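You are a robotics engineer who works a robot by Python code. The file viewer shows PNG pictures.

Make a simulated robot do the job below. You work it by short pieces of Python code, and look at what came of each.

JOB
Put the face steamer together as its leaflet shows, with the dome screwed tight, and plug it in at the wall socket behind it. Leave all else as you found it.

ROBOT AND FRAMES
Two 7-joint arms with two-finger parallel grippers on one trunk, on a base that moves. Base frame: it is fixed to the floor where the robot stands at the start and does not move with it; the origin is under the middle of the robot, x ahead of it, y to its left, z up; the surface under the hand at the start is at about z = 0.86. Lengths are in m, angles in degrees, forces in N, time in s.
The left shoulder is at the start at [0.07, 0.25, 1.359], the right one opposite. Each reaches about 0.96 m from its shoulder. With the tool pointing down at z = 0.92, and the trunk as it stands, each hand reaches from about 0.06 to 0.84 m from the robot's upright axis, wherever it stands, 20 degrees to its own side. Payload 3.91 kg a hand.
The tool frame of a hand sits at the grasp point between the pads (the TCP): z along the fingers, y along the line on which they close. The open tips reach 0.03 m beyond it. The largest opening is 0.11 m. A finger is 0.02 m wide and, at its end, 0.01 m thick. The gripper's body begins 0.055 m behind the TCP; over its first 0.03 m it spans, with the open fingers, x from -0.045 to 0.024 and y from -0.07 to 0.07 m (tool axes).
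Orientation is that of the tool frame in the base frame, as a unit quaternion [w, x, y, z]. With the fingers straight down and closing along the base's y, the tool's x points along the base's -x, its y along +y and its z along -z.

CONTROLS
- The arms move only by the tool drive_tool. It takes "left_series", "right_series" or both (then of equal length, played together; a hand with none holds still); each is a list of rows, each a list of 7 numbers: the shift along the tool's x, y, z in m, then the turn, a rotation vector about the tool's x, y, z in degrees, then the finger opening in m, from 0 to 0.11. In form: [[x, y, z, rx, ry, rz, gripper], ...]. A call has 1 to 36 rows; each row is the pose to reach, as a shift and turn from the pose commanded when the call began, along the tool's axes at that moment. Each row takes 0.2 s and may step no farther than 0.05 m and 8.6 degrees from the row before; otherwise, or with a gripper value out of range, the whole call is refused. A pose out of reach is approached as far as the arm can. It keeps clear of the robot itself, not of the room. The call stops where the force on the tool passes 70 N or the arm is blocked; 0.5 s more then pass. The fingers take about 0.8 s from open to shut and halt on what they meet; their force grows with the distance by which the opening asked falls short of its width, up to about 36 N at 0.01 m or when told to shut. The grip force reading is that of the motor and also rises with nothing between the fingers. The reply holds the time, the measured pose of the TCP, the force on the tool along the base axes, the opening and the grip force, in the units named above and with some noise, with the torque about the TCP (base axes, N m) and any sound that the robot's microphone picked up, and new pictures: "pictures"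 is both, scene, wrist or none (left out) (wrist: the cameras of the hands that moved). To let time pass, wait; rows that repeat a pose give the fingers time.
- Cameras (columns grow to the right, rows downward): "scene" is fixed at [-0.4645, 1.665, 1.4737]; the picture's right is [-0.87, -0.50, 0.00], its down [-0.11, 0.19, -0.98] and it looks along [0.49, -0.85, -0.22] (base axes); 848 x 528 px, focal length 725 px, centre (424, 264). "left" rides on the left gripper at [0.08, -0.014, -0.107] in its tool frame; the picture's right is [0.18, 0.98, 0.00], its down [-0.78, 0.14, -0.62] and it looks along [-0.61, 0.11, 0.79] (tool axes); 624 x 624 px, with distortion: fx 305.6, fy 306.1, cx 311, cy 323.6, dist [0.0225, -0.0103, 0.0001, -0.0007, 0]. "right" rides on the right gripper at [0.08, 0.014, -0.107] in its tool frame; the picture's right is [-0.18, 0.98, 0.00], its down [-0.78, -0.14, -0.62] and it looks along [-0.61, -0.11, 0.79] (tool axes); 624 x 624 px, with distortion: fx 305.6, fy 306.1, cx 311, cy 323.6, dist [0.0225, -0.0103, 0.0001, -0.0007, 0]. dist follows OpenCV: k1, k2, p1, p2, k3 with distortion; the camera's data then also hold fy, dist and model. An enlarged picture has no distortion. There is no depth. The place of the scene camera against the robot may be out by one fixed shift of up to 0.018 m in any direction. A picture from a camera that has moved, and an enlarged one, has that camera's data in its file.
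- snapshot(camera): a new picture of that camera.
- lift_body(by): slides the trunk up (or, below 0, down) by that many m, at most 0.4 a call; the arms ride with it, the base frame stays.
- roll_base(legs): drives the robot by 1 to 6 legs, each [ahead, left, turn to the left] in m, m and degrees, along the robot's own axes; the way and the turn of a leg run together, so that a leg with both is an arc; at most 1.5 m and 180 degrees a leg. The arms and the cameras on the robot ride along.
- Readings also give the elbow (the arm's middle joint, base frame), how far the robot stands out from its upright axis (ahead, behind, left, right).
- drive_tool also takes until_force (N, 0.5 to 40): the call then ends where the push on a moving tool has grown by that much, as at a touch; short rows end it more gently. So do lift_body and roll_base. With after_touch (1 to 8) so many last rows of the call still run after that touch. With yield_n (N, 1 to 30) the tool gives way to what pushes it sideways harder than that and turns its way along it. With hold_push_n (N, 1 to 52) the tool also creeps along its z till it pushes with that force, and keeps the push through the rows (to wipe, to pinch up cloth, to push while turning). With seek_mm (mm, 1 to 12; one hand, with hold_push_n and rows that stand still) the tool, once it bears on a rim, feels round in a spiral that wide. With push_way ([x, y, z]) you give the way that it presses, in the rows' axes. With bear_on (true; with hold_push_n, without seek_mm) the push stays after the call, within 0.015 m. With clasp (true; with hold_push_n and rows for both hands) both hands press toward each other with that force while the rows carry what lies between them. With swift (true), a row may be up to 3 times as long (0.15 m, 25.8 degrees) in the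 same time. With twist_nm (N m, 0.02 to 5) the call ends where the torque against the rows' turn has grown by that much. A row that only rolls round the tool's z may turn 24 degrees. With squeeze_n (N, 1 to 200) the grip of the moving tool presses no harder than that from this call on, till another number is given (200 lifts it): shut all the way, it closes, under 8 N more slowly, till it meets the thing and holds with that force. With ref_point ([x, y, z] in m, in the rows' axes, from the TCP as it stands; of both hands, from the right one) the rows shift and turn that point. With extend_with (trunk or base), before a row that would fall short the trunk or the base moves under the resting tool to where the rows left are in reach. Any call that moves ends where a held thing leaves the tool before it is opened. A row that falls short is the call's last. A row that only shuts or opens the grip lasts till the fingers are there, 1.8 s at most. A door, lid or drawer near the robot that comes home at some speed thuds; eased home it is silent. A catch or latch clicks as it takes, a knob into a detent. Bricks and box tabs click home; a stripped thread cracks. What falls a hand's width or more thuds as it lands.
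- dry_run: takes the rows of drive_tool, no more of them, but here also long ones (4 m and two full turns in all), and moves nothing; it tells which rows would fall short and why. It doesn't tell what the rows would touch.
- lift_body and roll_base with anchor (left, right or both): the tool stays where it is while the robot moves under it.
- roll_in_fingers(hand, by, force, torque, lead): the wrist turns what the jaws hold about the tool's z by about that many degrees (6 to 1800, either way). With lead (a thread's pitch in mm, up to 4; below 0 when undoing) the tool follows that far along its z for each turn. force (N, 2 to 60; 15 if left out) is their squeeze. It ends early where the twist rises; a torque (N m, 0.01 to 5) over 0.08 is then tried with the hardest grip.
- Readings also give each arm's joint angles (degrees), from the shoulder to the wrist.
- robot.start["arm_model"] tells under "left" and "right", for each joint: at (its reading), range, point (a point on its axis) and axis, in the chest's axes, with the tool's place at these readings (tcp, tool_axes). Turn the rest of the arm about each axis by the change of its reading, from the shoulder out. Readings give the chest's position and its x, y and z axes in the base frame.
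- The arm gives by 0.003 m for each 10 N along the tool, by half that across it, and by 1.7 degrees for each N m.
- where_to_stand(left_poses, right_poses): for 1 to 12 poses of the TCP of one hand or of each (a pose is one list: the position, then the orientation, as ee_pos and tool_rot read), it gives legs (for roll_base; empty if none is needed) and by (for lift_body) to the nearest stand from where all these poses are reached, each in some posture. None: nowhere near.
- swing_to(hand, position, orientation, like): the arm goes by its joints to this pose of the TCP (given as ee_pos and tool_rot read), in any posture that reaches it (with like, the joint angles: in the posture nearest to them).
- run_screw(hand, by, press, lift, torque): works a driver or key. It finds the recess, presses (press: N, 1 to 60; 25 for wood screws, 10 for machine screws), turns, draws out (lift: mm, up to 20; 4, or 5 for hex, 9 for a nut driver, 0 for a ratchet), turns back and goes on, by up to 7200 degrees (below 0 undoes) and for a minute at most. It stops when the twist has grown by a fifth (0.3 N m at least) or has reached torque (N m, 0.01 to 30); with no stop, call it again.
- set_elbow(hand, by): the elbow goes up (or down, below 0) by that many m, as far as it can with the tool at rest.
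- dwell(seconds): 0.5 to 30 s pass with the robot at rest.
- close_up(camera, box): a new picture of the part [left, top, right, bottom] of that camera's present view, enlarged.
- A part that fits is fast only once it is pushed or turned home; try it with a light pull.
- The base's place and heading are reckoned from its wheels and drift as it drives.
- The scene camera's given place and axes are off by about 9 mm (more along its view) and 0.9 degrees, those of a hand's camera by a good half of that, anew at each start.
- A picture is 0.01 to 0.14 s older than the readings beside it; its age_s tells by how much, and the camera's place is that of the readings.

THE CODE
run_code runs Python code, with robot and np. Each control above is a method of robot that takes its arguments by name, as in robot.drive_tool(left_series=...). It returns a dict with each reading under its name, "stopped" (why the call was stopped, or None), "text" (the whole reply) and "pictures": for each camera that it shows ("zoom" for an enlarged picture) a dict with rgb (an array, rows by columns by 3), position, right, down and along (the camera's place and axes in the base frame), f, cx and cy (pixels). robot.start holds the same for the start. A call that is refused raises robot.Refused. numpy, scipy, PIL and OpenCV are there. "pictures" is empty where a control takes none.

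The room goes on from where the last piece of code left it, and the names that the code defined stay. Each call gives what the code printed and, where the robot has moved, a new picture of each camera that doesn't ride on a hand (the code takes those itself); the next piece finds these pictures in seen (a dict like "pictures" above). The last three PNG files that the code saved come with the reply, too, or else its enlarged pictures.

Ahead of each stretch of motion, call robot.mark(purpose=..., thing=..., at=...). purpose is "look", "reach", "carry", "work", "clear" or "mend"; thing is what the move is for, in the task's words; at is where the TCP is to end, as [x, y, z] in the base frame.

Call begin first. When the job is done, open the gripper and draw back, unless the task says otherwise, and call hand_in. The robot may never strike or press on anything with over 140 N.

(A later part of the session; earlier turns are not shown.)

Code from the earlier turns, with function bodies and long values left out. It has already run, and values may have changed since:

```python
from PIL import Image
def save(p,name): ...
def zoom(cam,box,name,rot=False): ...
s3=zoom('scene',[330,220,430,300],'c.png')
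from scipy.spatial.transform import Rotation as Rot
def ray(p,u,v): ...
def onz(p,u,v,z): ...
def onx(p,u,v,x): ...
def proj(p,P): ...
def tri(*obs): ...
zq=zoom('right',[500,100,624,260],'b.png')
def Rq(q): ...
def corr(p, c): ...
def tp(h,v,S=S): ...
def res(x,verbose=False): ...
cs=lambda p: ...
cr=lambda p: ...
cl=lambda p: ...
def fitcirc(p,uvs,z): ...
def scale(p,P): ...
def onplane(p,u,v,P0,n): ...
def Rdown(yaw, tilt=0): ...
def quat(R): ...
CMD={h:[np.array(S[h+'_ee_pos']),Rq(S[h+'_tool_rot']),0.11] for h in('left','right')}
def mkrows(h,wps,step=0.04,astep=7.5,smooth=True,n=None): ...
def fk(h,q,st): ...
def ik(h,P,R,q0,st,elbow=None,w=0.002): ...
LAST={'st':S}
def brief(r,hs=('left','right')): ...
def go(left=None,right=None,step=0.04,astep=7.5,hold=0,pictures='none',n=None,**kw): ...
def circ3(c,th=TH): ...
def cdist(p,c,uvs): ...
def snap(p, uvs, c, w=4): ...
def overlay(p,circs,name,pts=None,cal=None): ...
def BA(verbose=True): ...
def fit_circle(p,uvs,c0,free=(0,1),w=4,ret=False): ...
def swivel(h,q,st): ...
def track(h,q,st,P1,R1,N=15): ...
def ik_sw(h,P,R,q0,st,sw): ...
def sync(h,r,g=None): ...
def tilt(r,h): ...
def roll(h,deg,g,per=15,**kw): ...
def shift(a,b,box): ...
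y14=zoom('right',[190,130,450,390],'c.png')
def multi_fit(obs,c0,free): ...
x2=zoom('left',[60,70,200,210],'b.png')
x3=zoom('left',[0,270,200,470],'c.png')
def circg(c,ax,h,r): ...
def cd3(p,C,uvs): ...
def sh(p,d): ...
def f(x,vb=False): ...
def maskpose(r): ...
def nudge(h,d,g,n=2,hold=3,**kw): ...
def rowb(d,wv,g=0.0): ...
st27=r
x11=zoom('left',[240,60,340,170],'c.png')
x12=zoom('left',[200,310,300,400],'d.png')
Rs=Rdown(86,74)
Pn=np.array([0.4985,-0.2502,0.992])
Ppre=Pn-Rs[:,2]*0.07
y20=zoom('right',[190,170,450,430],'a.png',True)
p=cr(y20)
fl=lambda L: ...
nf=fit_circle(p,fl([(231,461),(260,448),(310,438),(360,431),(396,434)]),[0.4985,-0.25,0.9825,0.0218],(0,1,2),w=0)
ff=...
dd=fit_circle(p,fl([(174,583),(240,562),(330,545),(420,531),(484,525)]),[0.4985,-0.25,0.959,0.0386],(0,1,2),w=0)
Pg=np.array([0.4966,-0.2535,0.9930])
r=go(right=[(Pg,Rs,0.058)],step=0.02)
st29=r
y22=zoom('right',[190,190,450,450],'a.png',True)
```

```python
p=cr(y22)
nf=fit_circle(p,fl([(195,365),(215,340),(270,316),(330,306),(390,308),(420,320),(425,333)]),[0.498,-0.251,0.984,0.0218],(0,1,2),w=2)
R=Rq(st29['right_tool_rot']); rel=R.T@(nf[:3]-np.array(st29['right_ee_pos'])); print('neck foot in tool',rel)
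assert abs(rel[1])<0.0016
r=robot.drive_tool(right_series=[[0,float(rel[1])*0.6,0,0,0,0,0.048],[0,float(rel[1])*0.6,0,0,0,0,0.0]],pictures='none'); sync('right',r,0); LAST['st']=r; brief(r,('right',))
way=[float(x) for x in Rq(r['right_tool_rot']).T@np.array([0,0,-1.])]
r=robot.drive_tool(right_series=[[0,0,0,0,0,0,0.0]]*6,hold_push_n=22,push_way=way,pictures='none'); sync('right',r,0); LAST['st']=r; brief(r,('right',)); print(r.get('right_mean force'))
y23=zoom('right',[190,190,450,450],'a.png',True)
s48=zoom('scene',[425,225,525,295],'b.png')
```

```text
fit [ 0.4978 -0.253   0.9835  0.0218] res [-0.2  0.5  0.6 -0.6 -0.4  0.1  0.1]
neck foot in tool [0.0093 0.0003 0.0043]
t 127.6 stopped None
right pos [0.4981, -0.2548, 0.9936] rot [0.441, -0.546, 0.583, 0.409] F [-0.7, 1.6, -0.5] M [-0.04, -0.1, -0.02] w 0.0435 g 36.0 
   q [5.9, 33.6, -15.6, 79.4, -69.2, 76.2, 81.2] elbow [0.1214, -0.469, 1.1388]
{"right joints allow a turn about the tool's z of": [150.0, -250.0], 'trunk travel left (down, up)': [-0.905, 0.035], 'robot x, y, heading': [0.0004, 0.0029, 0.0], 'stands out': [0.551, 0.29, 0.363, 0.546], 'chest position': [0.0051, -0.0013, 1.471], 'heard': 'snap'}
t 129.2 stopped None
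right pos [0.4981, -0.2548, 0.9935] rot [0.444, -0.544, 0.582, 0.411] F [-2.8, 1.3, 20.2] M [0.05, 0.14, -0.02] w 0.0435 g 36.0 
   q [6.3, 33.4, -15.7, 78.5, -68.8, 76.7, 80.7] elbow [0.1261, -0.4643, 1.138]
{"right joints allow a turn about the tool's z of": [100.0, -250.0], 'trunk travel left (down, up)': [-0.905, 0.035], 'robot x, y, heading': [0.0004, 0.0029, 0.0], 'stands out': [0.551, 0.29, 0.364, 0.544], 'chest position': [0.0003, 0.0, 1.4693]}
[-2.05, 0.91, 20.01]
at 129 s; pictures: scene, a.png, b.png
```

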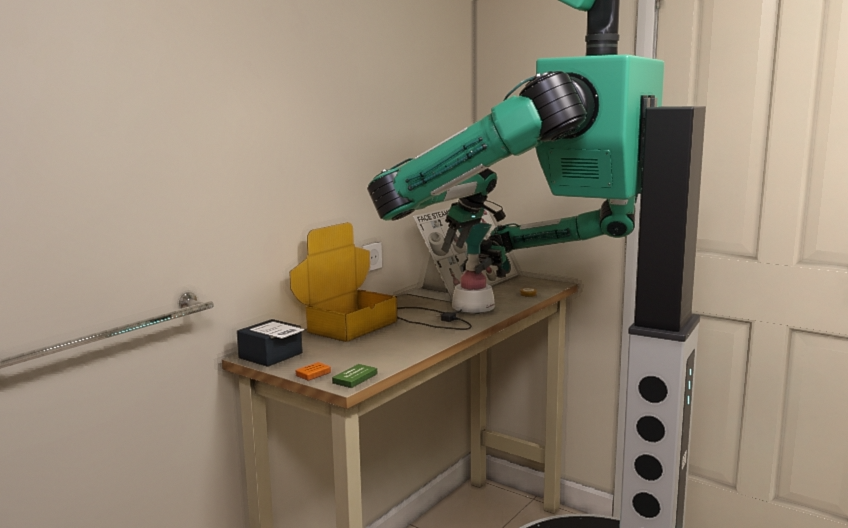

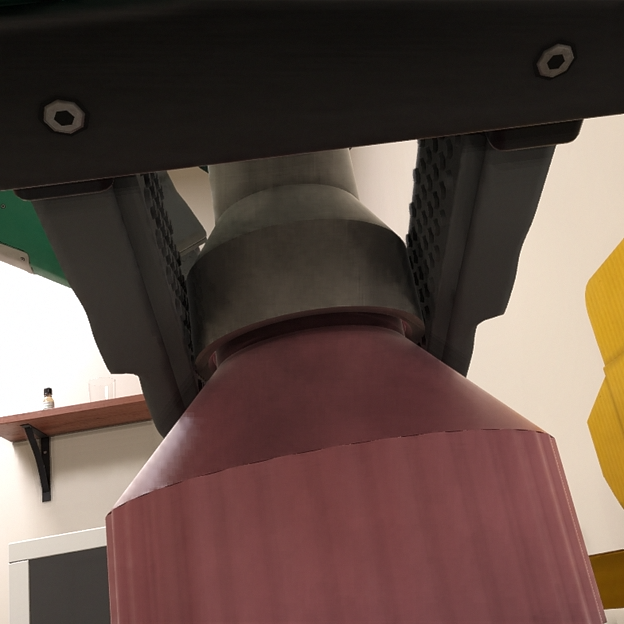

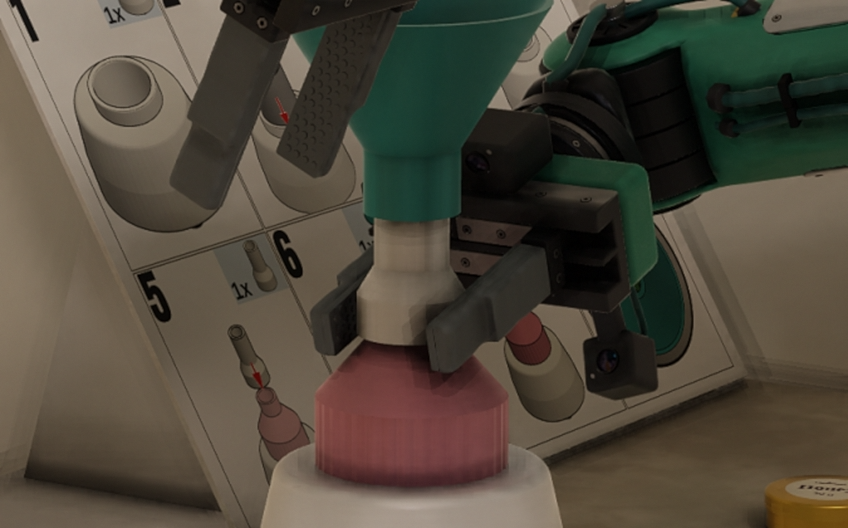

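```python
r=nudge('right',[0,0,0.0075],0.0,n=2,hold=2)
```

```text
t 130.1 stopped None
right pos [0.4981, -0.2548, 0.9935] rot [0.442, -0.545, 0.583, 0.41] F [0.8, 2.3, 0.9] M [0.13, -0.04, 0.01] w 0.0435 g 35.8 
   q [5.9, 33.7, -15.7, 79.3, -68.9, 76.3, 81.1] elbow [0.1251, -0.4687, 1.1381]
{"right joints allow a turn about the tool's z of": [150.0, -250.0], 'trunk travel left (down, up)': [-0.905, 0.035], 'robot x, y, heading': [0.0005, 0.0029, 0.0], 'stands out': [0.551, 0.29, 0.363, 0.546], 'chest position': [0.0043, -0.0023, 1.4702]}
mean [0.49, 1.54, 0.69]
at 130 s; pictures: scene
```

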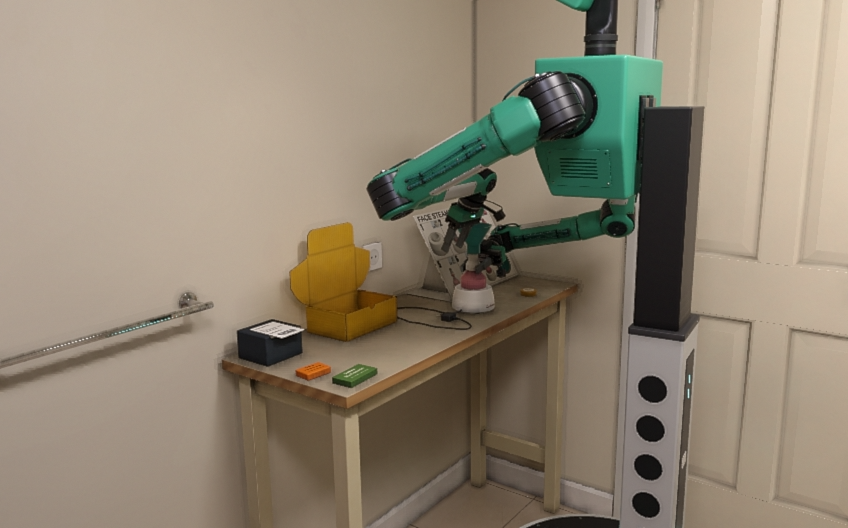

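```python
r=nudge('right',[0,0.0002,0.0022],0.0,n=1,hold=2)
s49=zoom('scene',[425,225,525,295],'b.png')
```

```text
t 131.7 stopped None
right pos [0.497, -0.2529, 0.997] rot [0.442, -0.545, 0.584, 0.409] F [1.9, -0.1, -0.6] M [-0.04, -0.04, 0.02] w 0.0435 g 35.4 
   q [5.7, 34.0, -15.7, 80.1, -69.0, 75.9, 81.7] elbow [0.123, -0.4697, 1.1386]
{"right joints allow a turn about the tool's z of": [150.0, -250.0], 'trunk travel left (down, up)': [-0.905, 0.035], 'robot x, y, heading': [0.0004, 0.0029, 0.0], 'stands out': [0.55, 0.29, 0.363, 0.548], 'chest position': [0.0041, -0.0027, 1.4704], 'heard': 'pop'}
mean [0.49, 0.2, -2.56]
at 132 s; pictures: scene, b.png
```

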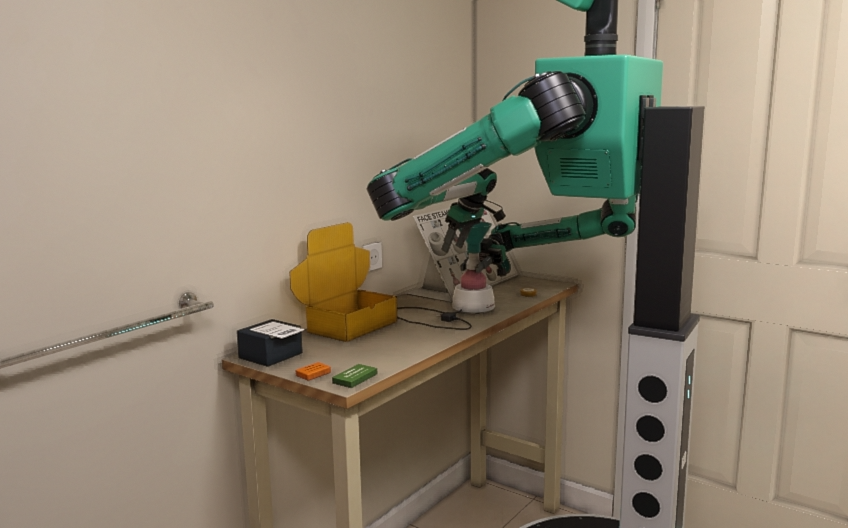

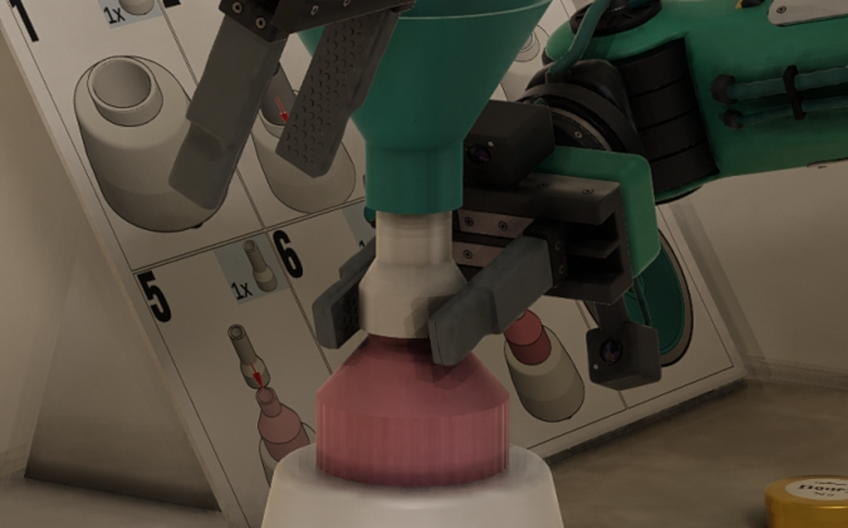

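```python
way=[float(x) for x in Rq(LAST['st']['right_tool_rot']).T@np.array([0,0,-1.])]
r=robot.drive_tool(right_series=[[0,0,0,0,0,0,0.0]]*6,hold_push_n=12,push_way=way,pictures='none'); sync('right',r,0); LAST['st']=r; brief(r,('right',)); print(r.get('right_mean force'))
s50=zoom('scene',[425,225,525,295],'b.png')
y24=zoom('right',[190,190,450,450],'a.png',True)
```

```text
t 133.1 stopped None
right pos [0.4984, -0.2542, 0.9923] rot [0.442, -0.545, 0.583, 0.409] F [0.2, -0.8, 11.5] M [-0.04, 0.13, 0.01] w 0.0435 g 35.5 
   q [6.0, 33.7, -15.9, 79.1, -68.8, 76.2, 81.0] elbow [0.1231, -0.4665, 1.1372]
{"right joints allow a turn about the tool's z of": [150.0, -250.0], 'trunk travel left (down, up)': [-0.905, 0.035], 'robot x, y, heading': [0.0004, 0.0029, 0.0], 'stands out': [0.55, 0.29, 0.363, 0.546], 'chest position': [0.0032, -0.0015, 1.4696]}
[0.37, -1.06, 9.85]
at 133 s; pictures: scene, b.png, a.png
```

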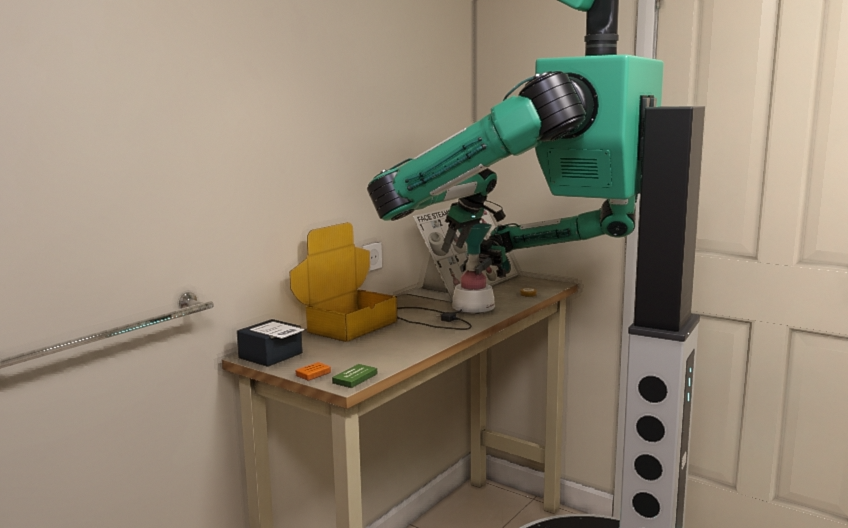

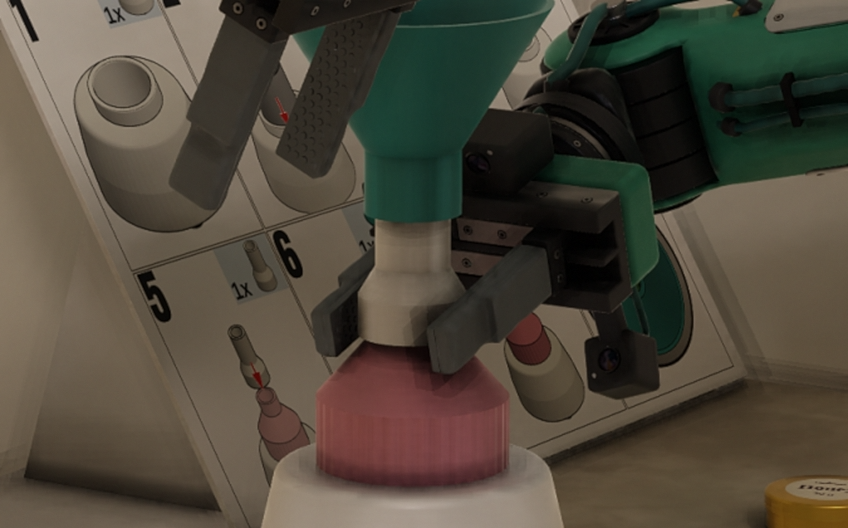

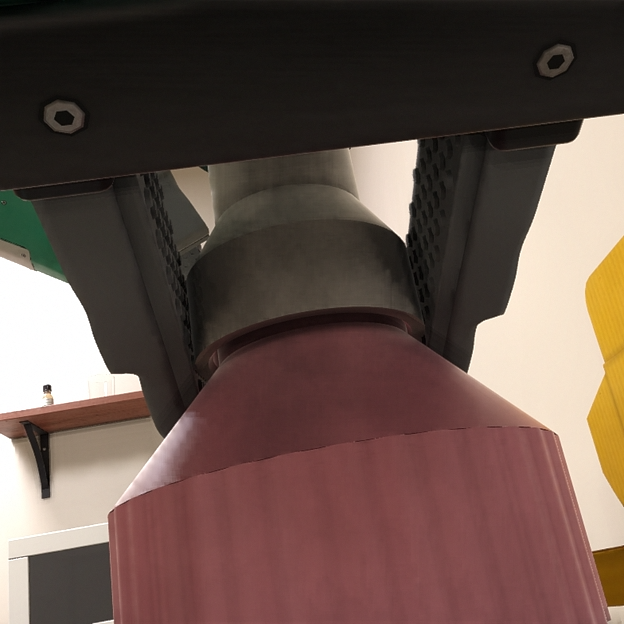

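```python
r=robot.drive_tool(right_series=[[0,0,0,0,0,0,0.0]]*5,hold_push_n=24,push_way=way,pictures='none'); sync('right',r,0); LAST['st']=r; brief(r,('right',)); print(r.get('right_mean force'))
y25=zoom('right',[190,190,450,450],'a.png',True)
def dsh(a,b):
    return shift(a,b,(40,90,140,220)),shift(a,b,(470,60,570,170)),shift(a,b,(220,280,420,440))
for n_,y_ in (('open',y22),('12N',y24),('24N',y25)): print(n_,dsh(y23,y_))
```

```text
t 134.3 stopped None
right pos [0.4984, -0.2542, 0.9922] rot [0.444, -0.544, 0.582, 0.411] F [-1.8, -1.2, 25.4] M [0.05, 0.19, 0.0] w 0.0435 g 35.3 
   q [6.3, 33.5, -16.0, 78.5, -68.6, 76.4, 80.6] elbow [0.1228, -0.464, 1.1393]
{"right joints allow a turn about the tool's z of": [100.0, -250.0], 'trunk travel left (down, up)': [-0.905, 0.035], 'robot x, y, heading': [0.0004, 0.0029, 0.0], 'stands out': [0.55, 0.29, 0.364, 0.545], 'chest position': [0.0027, -0.0001, 1.4709]}
[-0.78, -1.3, 21.63]
open (array([-1.08, -0.15]), array([-0.93, -1.42]), array([-2.4 , -0.21]))
12N (array([-3.5 ,  3.52]), array([-2.37,  2.71]), array([-0.09, -0.21]))
24N (array([-3.37,  4.41]), array([-1.85,  3.  ]), array([0.01, 0.01]))
at 134 s; pictures: scene, a.png
```

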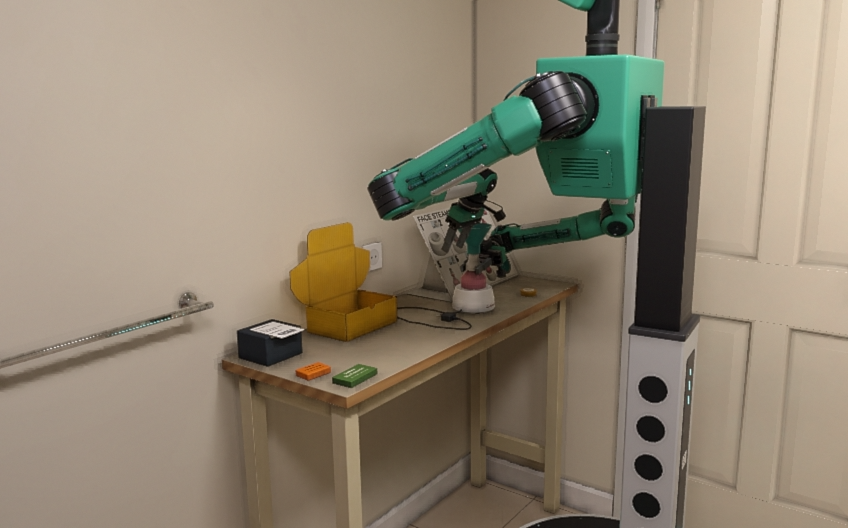

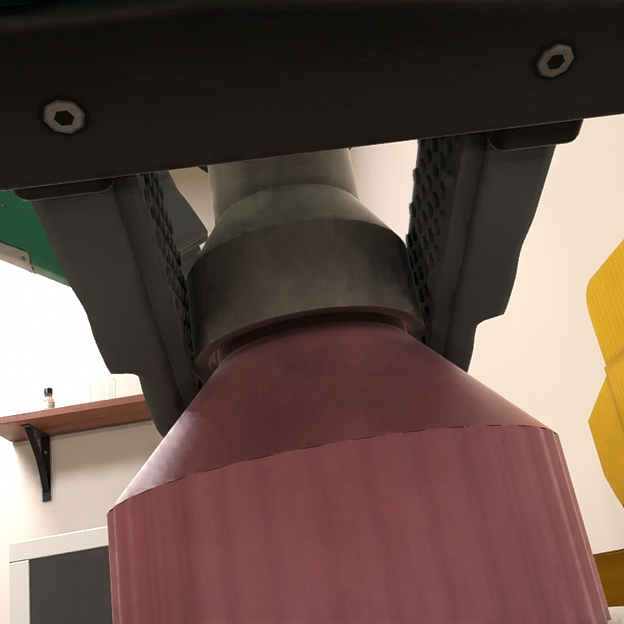

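```python
r=nudge('right',[0,0,0.0225],0.0,n=3,hold=0)
s51=zoom('scene',[425,225,525,295],'a.png')
way=[float(x) for x in Rq(r['right_tool_rot']).T@np.array([0,0,-1.])]
r=robot.drive_tool(right_series=[[0,0,0,0,0,0,0.0]]*9,hold_push_n=12,push_way=way,pictures='none'); sync('right',r,0); LAST['st']=r; brief(r,('right',)); print(r.get('right_mean force'))
y26=zoom('right',[190,190,450,450],'b.png',True); print(dsh(y23,y26))
```

```text
t 135.4 stopped None
right pos [0.4965, -0.2531, 1.0074] rot [0.441, -0.545, 0.584, 0.41] F [1.4, -0.8, -0.9] M [-0.01, -0.01, 0.03] w 0.0435 g 35.5 
   q [5.5, 34.9, -15.7, 82.0, -68.5, 75.4, 83.1] elbow [0.1222, -0.4737, 1.1435]
{"right joints allow a turn about the tool's z of": [150.0, -250.0], 'trunk travel left (down, up)': [-0.905, 0.035], 'robot x, y, heading': [0.0004, 0.0029, 0.0], 'stands out': [0.55, 0.29, 0.363, 0.554], 'chest position': [0.0048, -0.0026, 1.4691]}
mean None
t 137.3 stopped None
right pos [0.4984, -0.2547, 0.9942] rot [0.443, -0.544, 0.583, 0.41] F [1.2, -0.3, 11.1] M [0.05, 0.07, -0.02] w 0.0435 g 35.5 
   q [6.1, 34.0, -16.3, 79.1, -68.3, 75.9, 80.9] elbow [0.1234, -0.4678, 1.1392]
{"right joints allow a turn about the tool's z of": [150.0, -250.0], 'trunk travel left (down, up)': [-0.905, 0.035], 'robot x, y, heading': [0.0004, 0.0029, 0.0], 'stands out': [0.55, 0.29, 0.363, 0.549], 'chest position': [0.0037, -0.0019, 1.4711], 'heard': 'snap'}
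[2.29, -1.43, 6.28]
(array([-0.35,  0.35]), array([-0.65, -1.48]), array([-0.04,  0.1 ]))
at 137 s; pictures: scene, a.png, b.png
```

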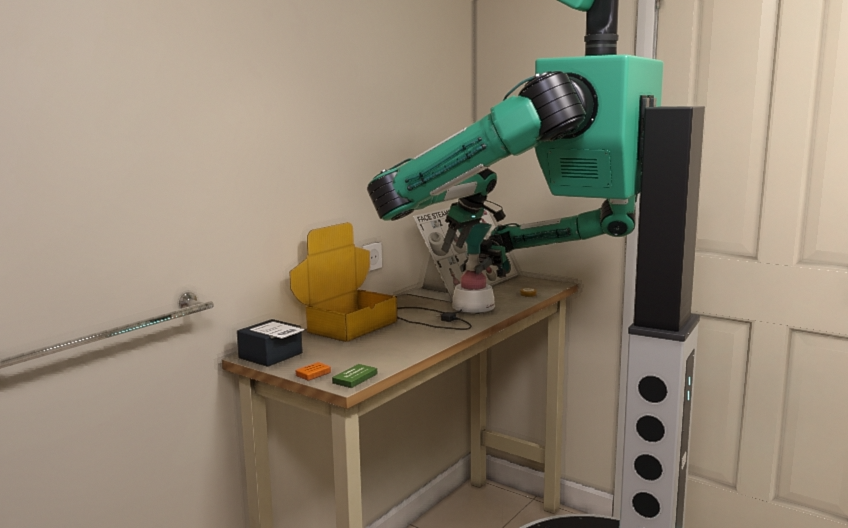

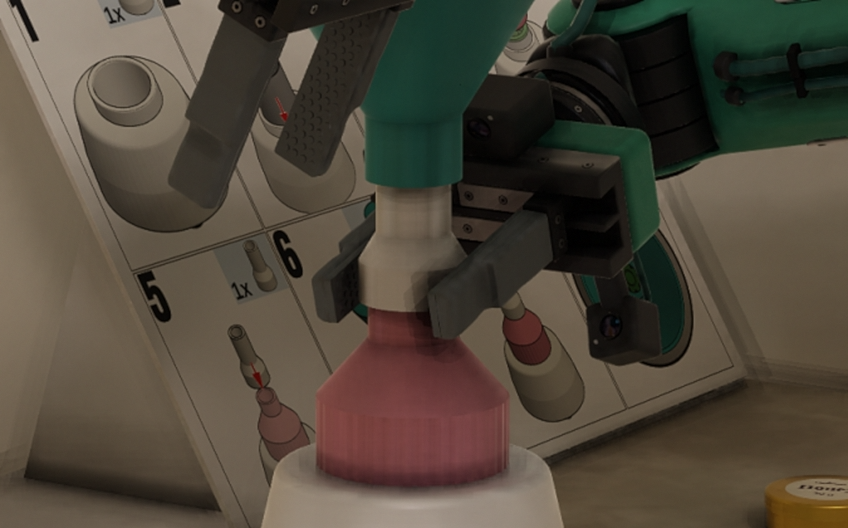

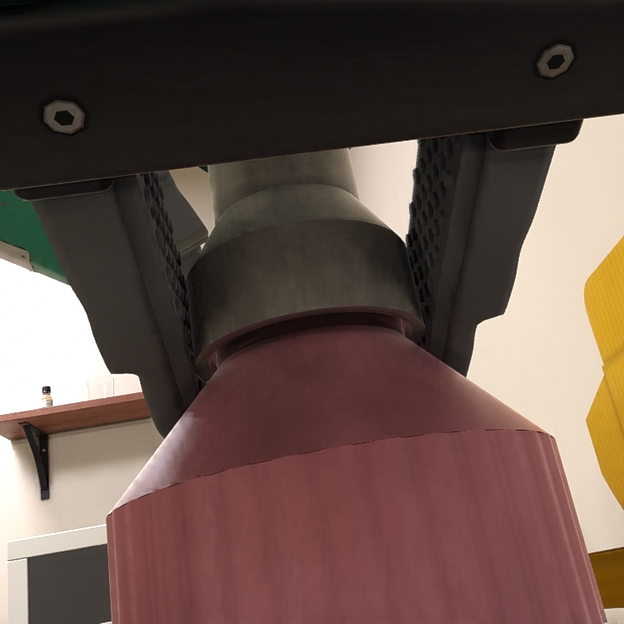

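```python
robot.mark(purpose='clear',thing='white neck',at=[0.49,-0.37,1.04])
R=Rq(LAST['st']['right_tool_rot']); v=R.T@np.array([0,0,0.0025])
r=robot.drive_tool(right_series=[[*map(float,v),0,0,0,0.0],[*map(float,v),0,0,0,0.068]],pictures='none'); sync('right',r,0.068); brief(r,('right',))
P,R,_=CMD['right']
r=go(right=[(P-R[:,2]*0.07,R,0.075),(P-R[:,2]*0.125+[0,0,0.012],R,0.08)],step=0.035)
st30=r
y27=zoom('right',[190,150,450,430],'a.png',True)
Image.fromarray(x11['rgb']).save('b.png')
s52=zoom('scene',[425,225,525,295],'c.png')
```

```text
t 138.0 stopped None
right pos [0.4987, -0.2533, 0.9926] rot [0.438, -0.546, 0.586, 0.408] F [0.0, 0.5, -0.5] M [0.0, -0.01, 0.0] w 0.0682 g 0.0 
   q [6.1, 34.2, -16.6, 79.5, -68.8, 75.5, 81.4] elbow [0.1232, -0.4718, 1.141]
{"right joints allow a turn about the tool's z of": [150.0, -250.0], 'trunk travel left (down, up)': [-0.905, 0.035], 'robot x, y, heading': [0.0004, 0.0029, 0.0], 'stands out': [0.551, 0.29, 0.363, 0.55], 'chest position': [0.0049, -0.0015, 1.472]}
t 139.4 stopped None
right pos [0.4844, -0.3743, 1.0408] rot [0.44, -0.545, 0.585, 0.409] F [0.9, 0.2, 0.2] M [0.02, -0.03, 0.02] w 0.08 g 0.0 
   q [3.7, 44.2, -9.1, 77.9, -60.3, 84.7, 79.5] elbow [0.1068, -0.5305, 1.1846]
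{"right joints allow a turn about the tool's z of": [100.0, -250.0], 'trunk travel left (down, up)': [-0.905, 0.035], 'robot x, y, heading': [0.0004, 0.0029, 0.0], 'stands out': [0.54, 0.29, 0.363, 0.614], 'chest position': [0.0046, -0.002, 1.4717]}
at 139 s; pictures: scene, a.png, b.png, c.png
```

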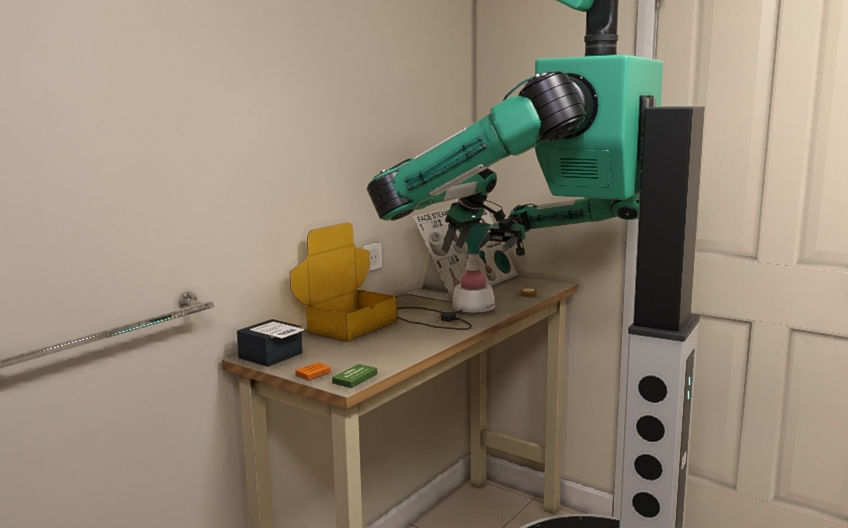

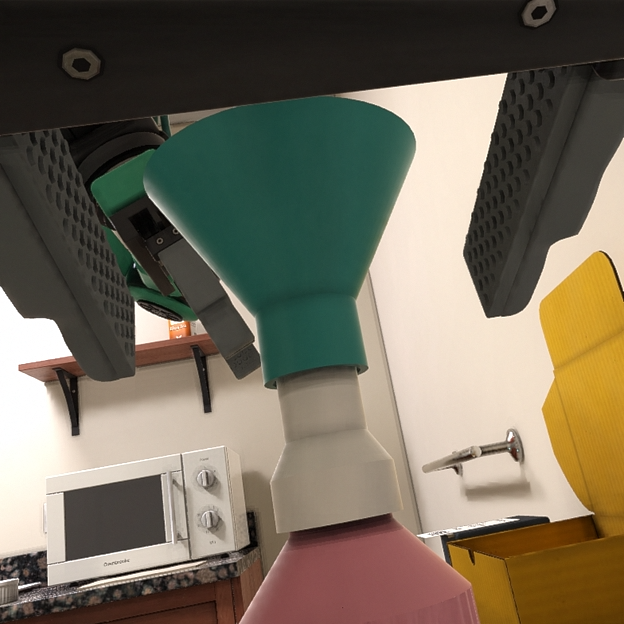

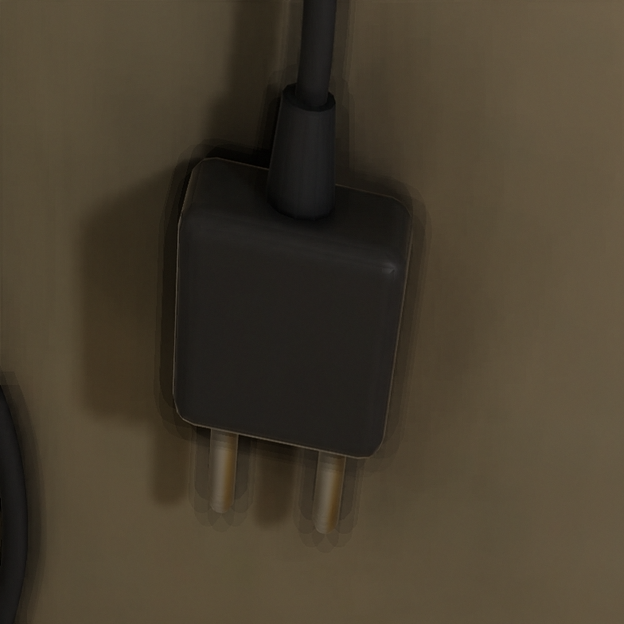

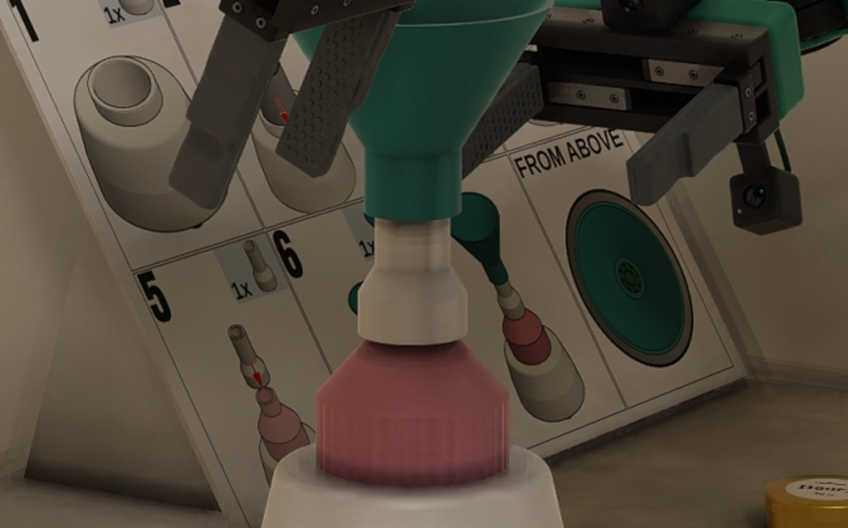

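```python
s53=zoom('scene',[350,230,410,285],'a.png')
t1=tri((cl(x11),219,508),(cl(x2),420,431),(cr(y14),146,442),(cr(zq),378,452)); t2=tri((cl(x11),326,530),(cl(x2),478,463),(cr(y14),138,472),(cr(zq),452,447)); print(t1,t2)
zp_=0.8695
T1,T2,B1,B2=[onz(cl(x11),u,v,zp_) for u,v in [(219,512),(326,534),(225,431),(332,453)]]
print(T1,T2,B1,B2)
hd=lambda a,b: np.degrees(np.arctan2(*(b-a)[[1,0]]))
print('pin heading',hd(B1,T1),hd(B2,T2),'across',hd(T1,T2)-90, 'gap',np.linalg.norm(T2-T1))
for uv in [(175,410),(383,445),(180,235),(405,265),(190,425),(365,457)]: print(uv,onz(cl(x11),*uv,0.879))
print('rear bottom',onz(cl(x11),215,158,0.86),onz(cl(x11),400,198,0.86))
print('sleeve',onz(cl(x11),308,100,0.8695),onz(cl(x11),300,195,0.8695))
hR=tri((cl(x12),253,342),(cl(x3),170,376),(cs(s3),395,241)); hL=tri((cl(x12),329,352),(cs(s3),369,248)); print(hR,hL)
Image.fromarray(x12['rgb']).save('b.png')
```

```text
(array([ 0.5423, -0.1208,  0.8695]), [0.0003, 0.0003, 0.0003, 0.0002]) (array([ 0.5441, -0.1017,  0.8695]), [0.0003, 0.0001, 0.0007, 0.0008])
[ 0.5427 -0.1209  0.8695] [ 0.5448 -0.1014  0.8695] [ 0.5279 -0.1191  0.8695] [ 0.5298 -0.1005  0.8695]
pin heading -6.742480982187725 -3.6730382668817985 across -6.013428474770521 gap 0.01953553616609212
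(175, 410) [ 0.5195 -0.1258  0.879 ]
(383, 445) [ 0.5216 -0.091   0.879 ]
(180, 235) [ 0.4927 -0.1232  0.879 ]
(405, 265) [ 0.4935 -0.0885  0.879 ]
(190, 425) [ 0.5217 -0.1235  0.879 ]
(365, 457) [ 0.524  -0.0939  0.879 ]
rear bottom [ 0.4908 -0.1203  0.86  ] [ 0.4936 -0.0909  0.86  ]
sleeve [ 0.4774 -0.1045  0.8695] [ 0.4901 -0.1058  0.8695]
(array([ 0.7987, -0.167 ,  1.009 ]), [0.0008, 0.0002, 0.0007]) (array([ 0.8006, -0.1481,  1.009 ]), [0.0008, 0.0008])
at 139 s; pictures: a.png, b.png
```

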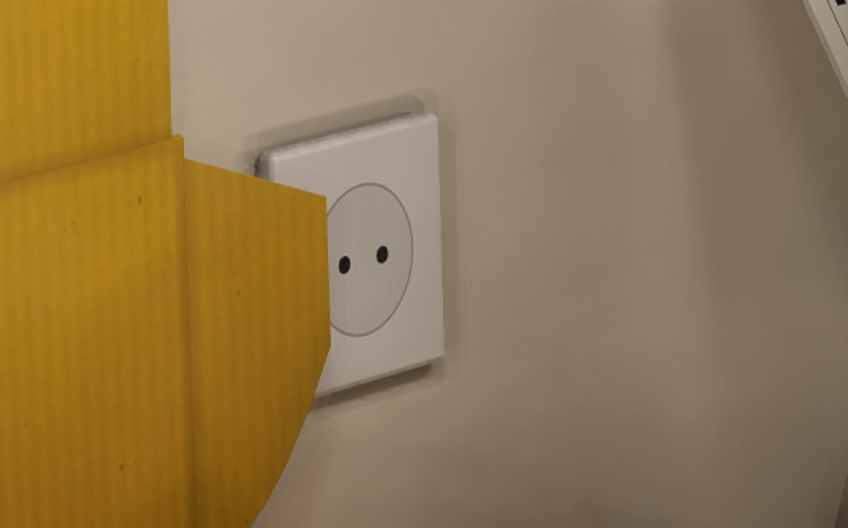

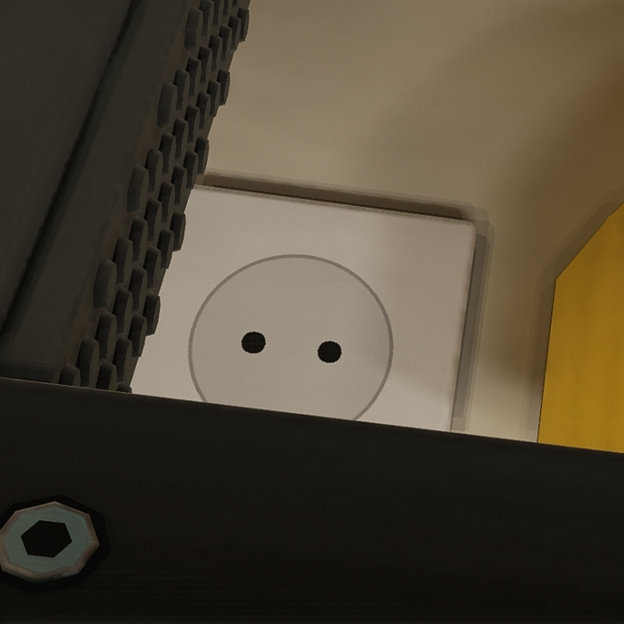

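```python
st=st30
nrm=np.array([np.cos(np.radians(-5.8)),np.sin(np.radians(-5.8)),0])
Sock=np.array([0.7997,-0.1576,1.009]); Pl=np.array([0.508,-0.1075,0.8695])
for tl in (27,35):
  R=Rdown(-5.8,tl)
  Pg=Pl+[0,0,-0.002]-R[:,2]*0.03; Pe=Pg+(Sock-nrm*0.0165-Pl)
  for dx,dz in ((0,0),(0,-0.11),(0,-0.2),(0.06,0),(0.1,0),(0.06,-0.08)):
    q=np.array(st['right_joint angles']); P0=np.array(st['right_ee_pos']); R0=Rq(st['right_tool_rot'])
    for k in np.linspace(0,1,6)[1:]:
        S3=dict(st); S3['chest position']=np.array(st['chest position'])+np.array([dx,0,dz])*k
        q,e,PP=ik('right',P0,R0,q,S3)
    o=track('left',st['left_joint angles'],S3,Pg,R,8); o2=track('left',o[-1][0],S3,Pe,R,10)
    print(tl,dx,dz,'R elbow',PP[3].round(3),'| grasp',o[-1][0].round(0),'| end',o2[-1][0].round(0),round(o2[-1][1],4))
print(robot.where_to_stand(left_poses=[[*map(float,Pg),*quat(R)],[*map(float,Pe),*quat(R)]]))
```

```text
27 0 0 R elbow [ 0.113 -0.525  1.183] | grasp [  48.    2. -102.   75.   22.  -67.   90.] | end [ 66. -23. -90.  15.  55. -50.  45.] 0.0082
27 0 -0.11 R elbow [ 0.101 -0.56   1.109] | grasp [ 56.   5. -98.  91.  28. -80.  90.] | end [ 73. -16. -83.  34.  50. -65.  50.] 0.0
27 0 -0.2 R elbow [ 0.104 -0.583  1.05 ] | grasp [ 61.   6. -93. 100.  34. -88.  89.] | end [ 79. -13. -79.  42.  52. -73.  51.] 0.0
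27 0.06 0 R elbow [ 0.115 -0.54   1.195] | grasp [  46.    3. -105.   83.   18.  -73.   96.] | end [ 64. -12. -90.  43.  44. -60.  61.] 0.0
27 0.1 0 R elbow [ 0.118 -0.546  1.206] | grasp [  44.    3. -107.   87.   15.  -77.  100.] | end [ 63.  -8. -91.  55.  41. -65.  69.] 0.0
27 0.06 -0.08 R elbow [ 0.104 -0.564  1.144] | grasp [  51.    5. -102.   94.   22.  -82.   96.] | end [ 69.  -9. -86.  53.  46. -69.  62.] 0.0
35 0 0 R elbow [ 0.113 -0.525  1.183] | grasp [  47.    2. -106.   77.   12.  -68.   98.] | end [ 64. -20. -90.  23.  42. -47.  56.] 0.0
35 0 -0.11 R elbow [ 0.101 -0.56   1.109] | grasp [  55.    5. -102.   93.   18.  -80.   95.] | end [ 72. -11. -86.  44.  42. -62.  60.] 0.0
35 0 -0.2 R elbow [ 0.104 -0.583  1.05 ] | grasp [ 61.   6. -97. 102.  25. -89.  94.] | end [ 78.  -9. -82.  51.  45. -70.  59.] 0.0
35 0.06 0 R elbow [ 0.115 -0.54   1.195] | grasp [  45.    3. -109.   83.    8.  -75.  102.] | end [ 63. -10. -94.  49.  35. -58.  71.] 0.0
35 0.1 0 R elbow [ 0.118 -0.546  1.206] | grasp [  44.    2. -111.   87.    6.  -79.  105.] | end [ 63.  -6. -95.  60.  32. -63.  77.] 0.0
35 0.06 -0.08 R elbow [ 0.104 -0.564  1.144] | grasp [  51.    4. -106.   95.   13.  -83.  101.] | end [ 69.  -6. -90.  59.  37. -67.  71.] 0.0
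{'stopped': None, 'text': 'legs: [[0.15, -0.075, 0.0]]\nby: 0.0', 'legs': [[0.15, -0.075, 0.0]], 'by': 0.0, 'pictures': {}}
at 139 s; pictures: scene
```

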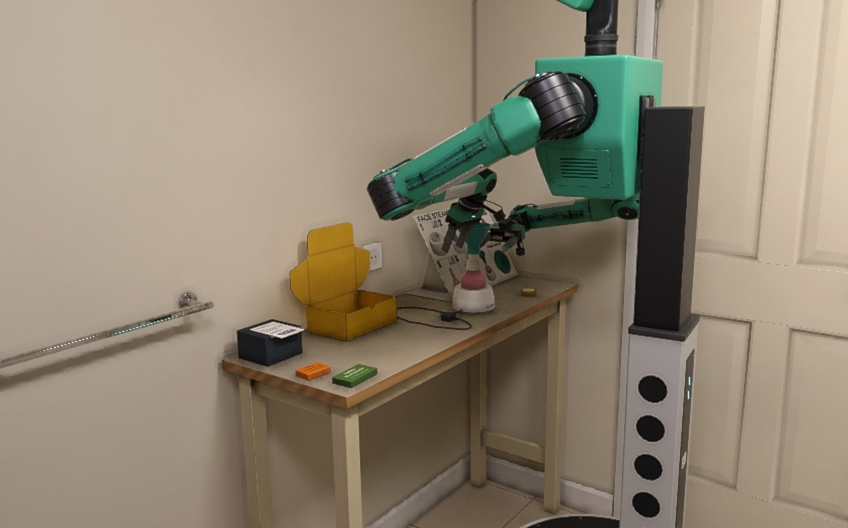

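```python
Rp=Rdown(-5.8,29)
Pg=Pl-nrm*0.001+[0,0,-0.0025]-Rp[:,2]*0.03; print(Pg)
robot.mark(purpose='reach',thing='plug',at=list(map(float,Pg)))
r=robot.lift_body(by=-0.12,anchor='right'); brief(r); sync('left',r); sync('right',r)
Ppre=Pg-Rp[:,2]*0.04
r=go(left=[(Ppre+[-0.004,0.006,0.025],Rp,0.058),(Ppre,Rp,0.056)],step=0.03)
st31=r
print(np.array(r['left_ee_pos'])-Ppre,Rot.from_matrix(Rq(r['left_tool_rot'])@Rp.T).as_rotvec(degrees=True))
x13=zoom('left',[210,160,410,360],'a.png')
s54=zoom('scene',[405,260,505,335],'b.png')
```

```text
[ 0.4925 -0.1059  0.8932]
t 141.8 stopped None
left pos [0.468, -0.0746, 0.9886] rot [0.212, 0.052, 0.976, -0.011] F [0.2, -0.1, 0.2] M [0.02, 0.01, -0.01] w 0.0594 g 0.1 
   q [62.2, 10.7, -92.9, 108.5, 36.7, -91.9, 91.5] elbow [0.4199, 0.3042, 1.1659]
right pos [0.4855, -0.3729, 1.0416] rot [0.44, -0.545, 0.585, 0.408] F [1.1, -0.2, 0.7] M [-0.01, 0.02, 0.0] w 0.08 g 0.0 
   q [1.8, 51.5, -2.7, 92.7, -55.1, 82.6, 93.3] elbow [0.0993, -0.5628, 1.1021]
{'trunk travel left (down, up)': [-0.785, 0.155], 'robot x, y, heading': [0.0004, 0.0029, 0.0], 'stands out': [0.541, 0.29, 0.363, 0.639], 'chest position': [0.0046, -0.0027, 1.3505]}
t 142.8 stopped None
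left pos [0.4729, -0.1038, 0.927] rot [0.253, 0.046, 0.966, -0.011] F [0.3, -0.5, 0.2] M [0.0, -0.01, -0.01] w 0.0557 g 0.0 
   q [58.3, 6.3, -98.3, 100.1, 27.2, -86.7, 94.3] elbow [0.4083, 0.2728, 1.1391]
{"left joints allow a turn about the tool's z of": [310.0, -130.0], 'trunk travel left (down, up)': [-0.785, 0.155], 'robot x, y, heading': [0.0004, 0.0029, 0.0], 'stands out': [0.541, 0.29, 0.333, 0.639], 'chest position': [0.0044, -0.0028, 1.3489]}
[-0.0003  0.0002 -0.0012] [ 0.0815 -0.357   0.3774]
at 143 s; pictures: scene, a.png, b.png
```

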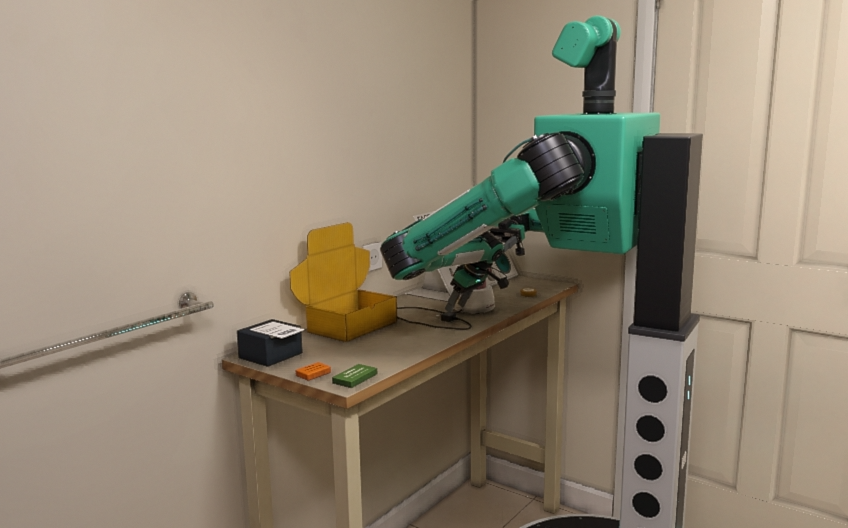

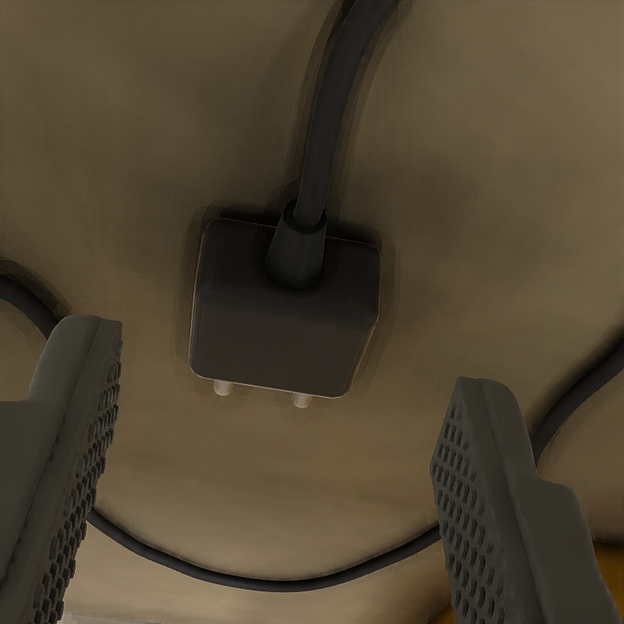

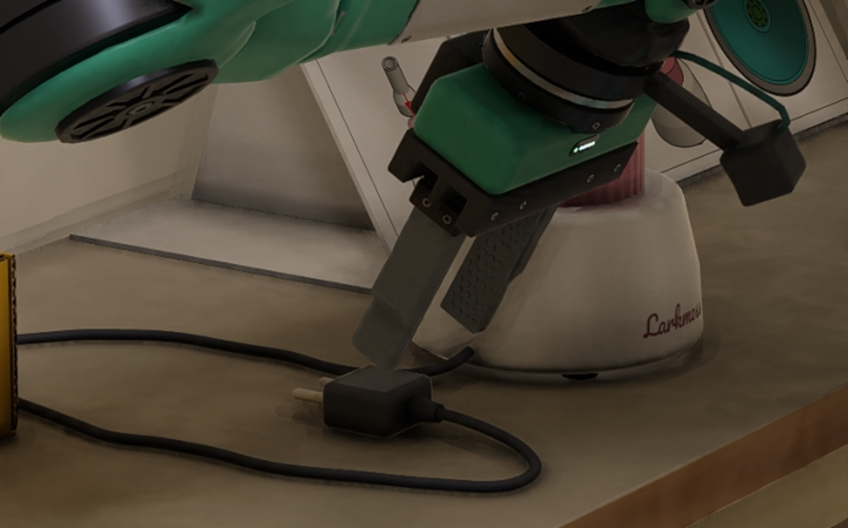

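```python
a,b=onz(cl(x13),221,393,0.8695),onz(cl(x13),302,405,0.8695); print(a,b,(a+b)/2)
d=(a+b)/2-np.array([0.5437,-0.1112,0.8695]); print(d)
Pc=Pg+[0,np.clip(d[1],-0.002,0.002),0.001]
r=go(left=[(Pc,Rp,0.05)],step=0.015)
print(np.array(r['left_ee_pos'])-Pg)
r=go(left=[(Pc,Rp,0.0)],squeeze_n=200)
st32=r
print(np.array(r['left_ee_pos'])-Pg,Rot.from_matrix(Rq(r['left_tool_rot'])@Rp.T).as_rotvec(degrees=True))
x14=zoom('left',[210,200,410,400],'a.png')
s55=zoom('scene',[415,280,485,335],'b.png')
```

```text
[ 0.5419 -0.1213  0.8695] [ 0.5435 -0.1019  0.8695] [ 0.5427 -0.1116  0.8695]
[-0.001  -0.0004  0.    ]
t 144.1 stopped None
left pos [0.4925, -0.1065, 0.8944] rot [0.253, 0.048, 0.966, -0.012] F [-0.5, -0.7, -0.1] M [-0.01, 0.0, 0.02] w 0.0501 g 0.0 
   q [56.5, 5.6, -98.9, 93.8, 25.7, -81.6, 92.2] elbow [0.4017, 0.2702, 1.1261]
{"left joints allow a turn about the tool's z of": [300.0, -130.0], 'trunk travel left (down, up)': [-0.785, 0.155], 'robot x, y, heading': [0.0004, 0.0029, 0.0], 'stands out': [0.54, 0.29, 0.328, 0.638], 'chest position': [0.0042, -0.0025, 1.3489]}
[-0.     -0.0006  0.0012]
t 145.2 stopped None
left pos [0.4927, -0.1064, 0.8942] rot [0.252, 0.048, 0.966, -0.012] F [0.3, 0.1, 0.6] M [0.02, 0.02, 0.03] w 0.035 g 36.1 
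   q [56.5, 5.7, -98.8, 93.8, 25.7, -81.6, 92.1] elbow [0.4022, 0.2708, 1.1236]
{"left joints allow a turn about the tool's z of": [300.0, -130.0], 'trunk travel left (down, up)': [-0.785, 0.155], 'robot x, y, heading': [0.0004, 0.0029, 0.0], 'stands out': [0.541, 0.29, 0.328, 0.639], 'chest position': [0.0043, -0.0027, 1.3489]}
[ 0.0002 -0.0005  0.001 ] [ 0.0336 -0.2435  0.1256]
at 145 s; pictures: scene, a.png, b.png
```

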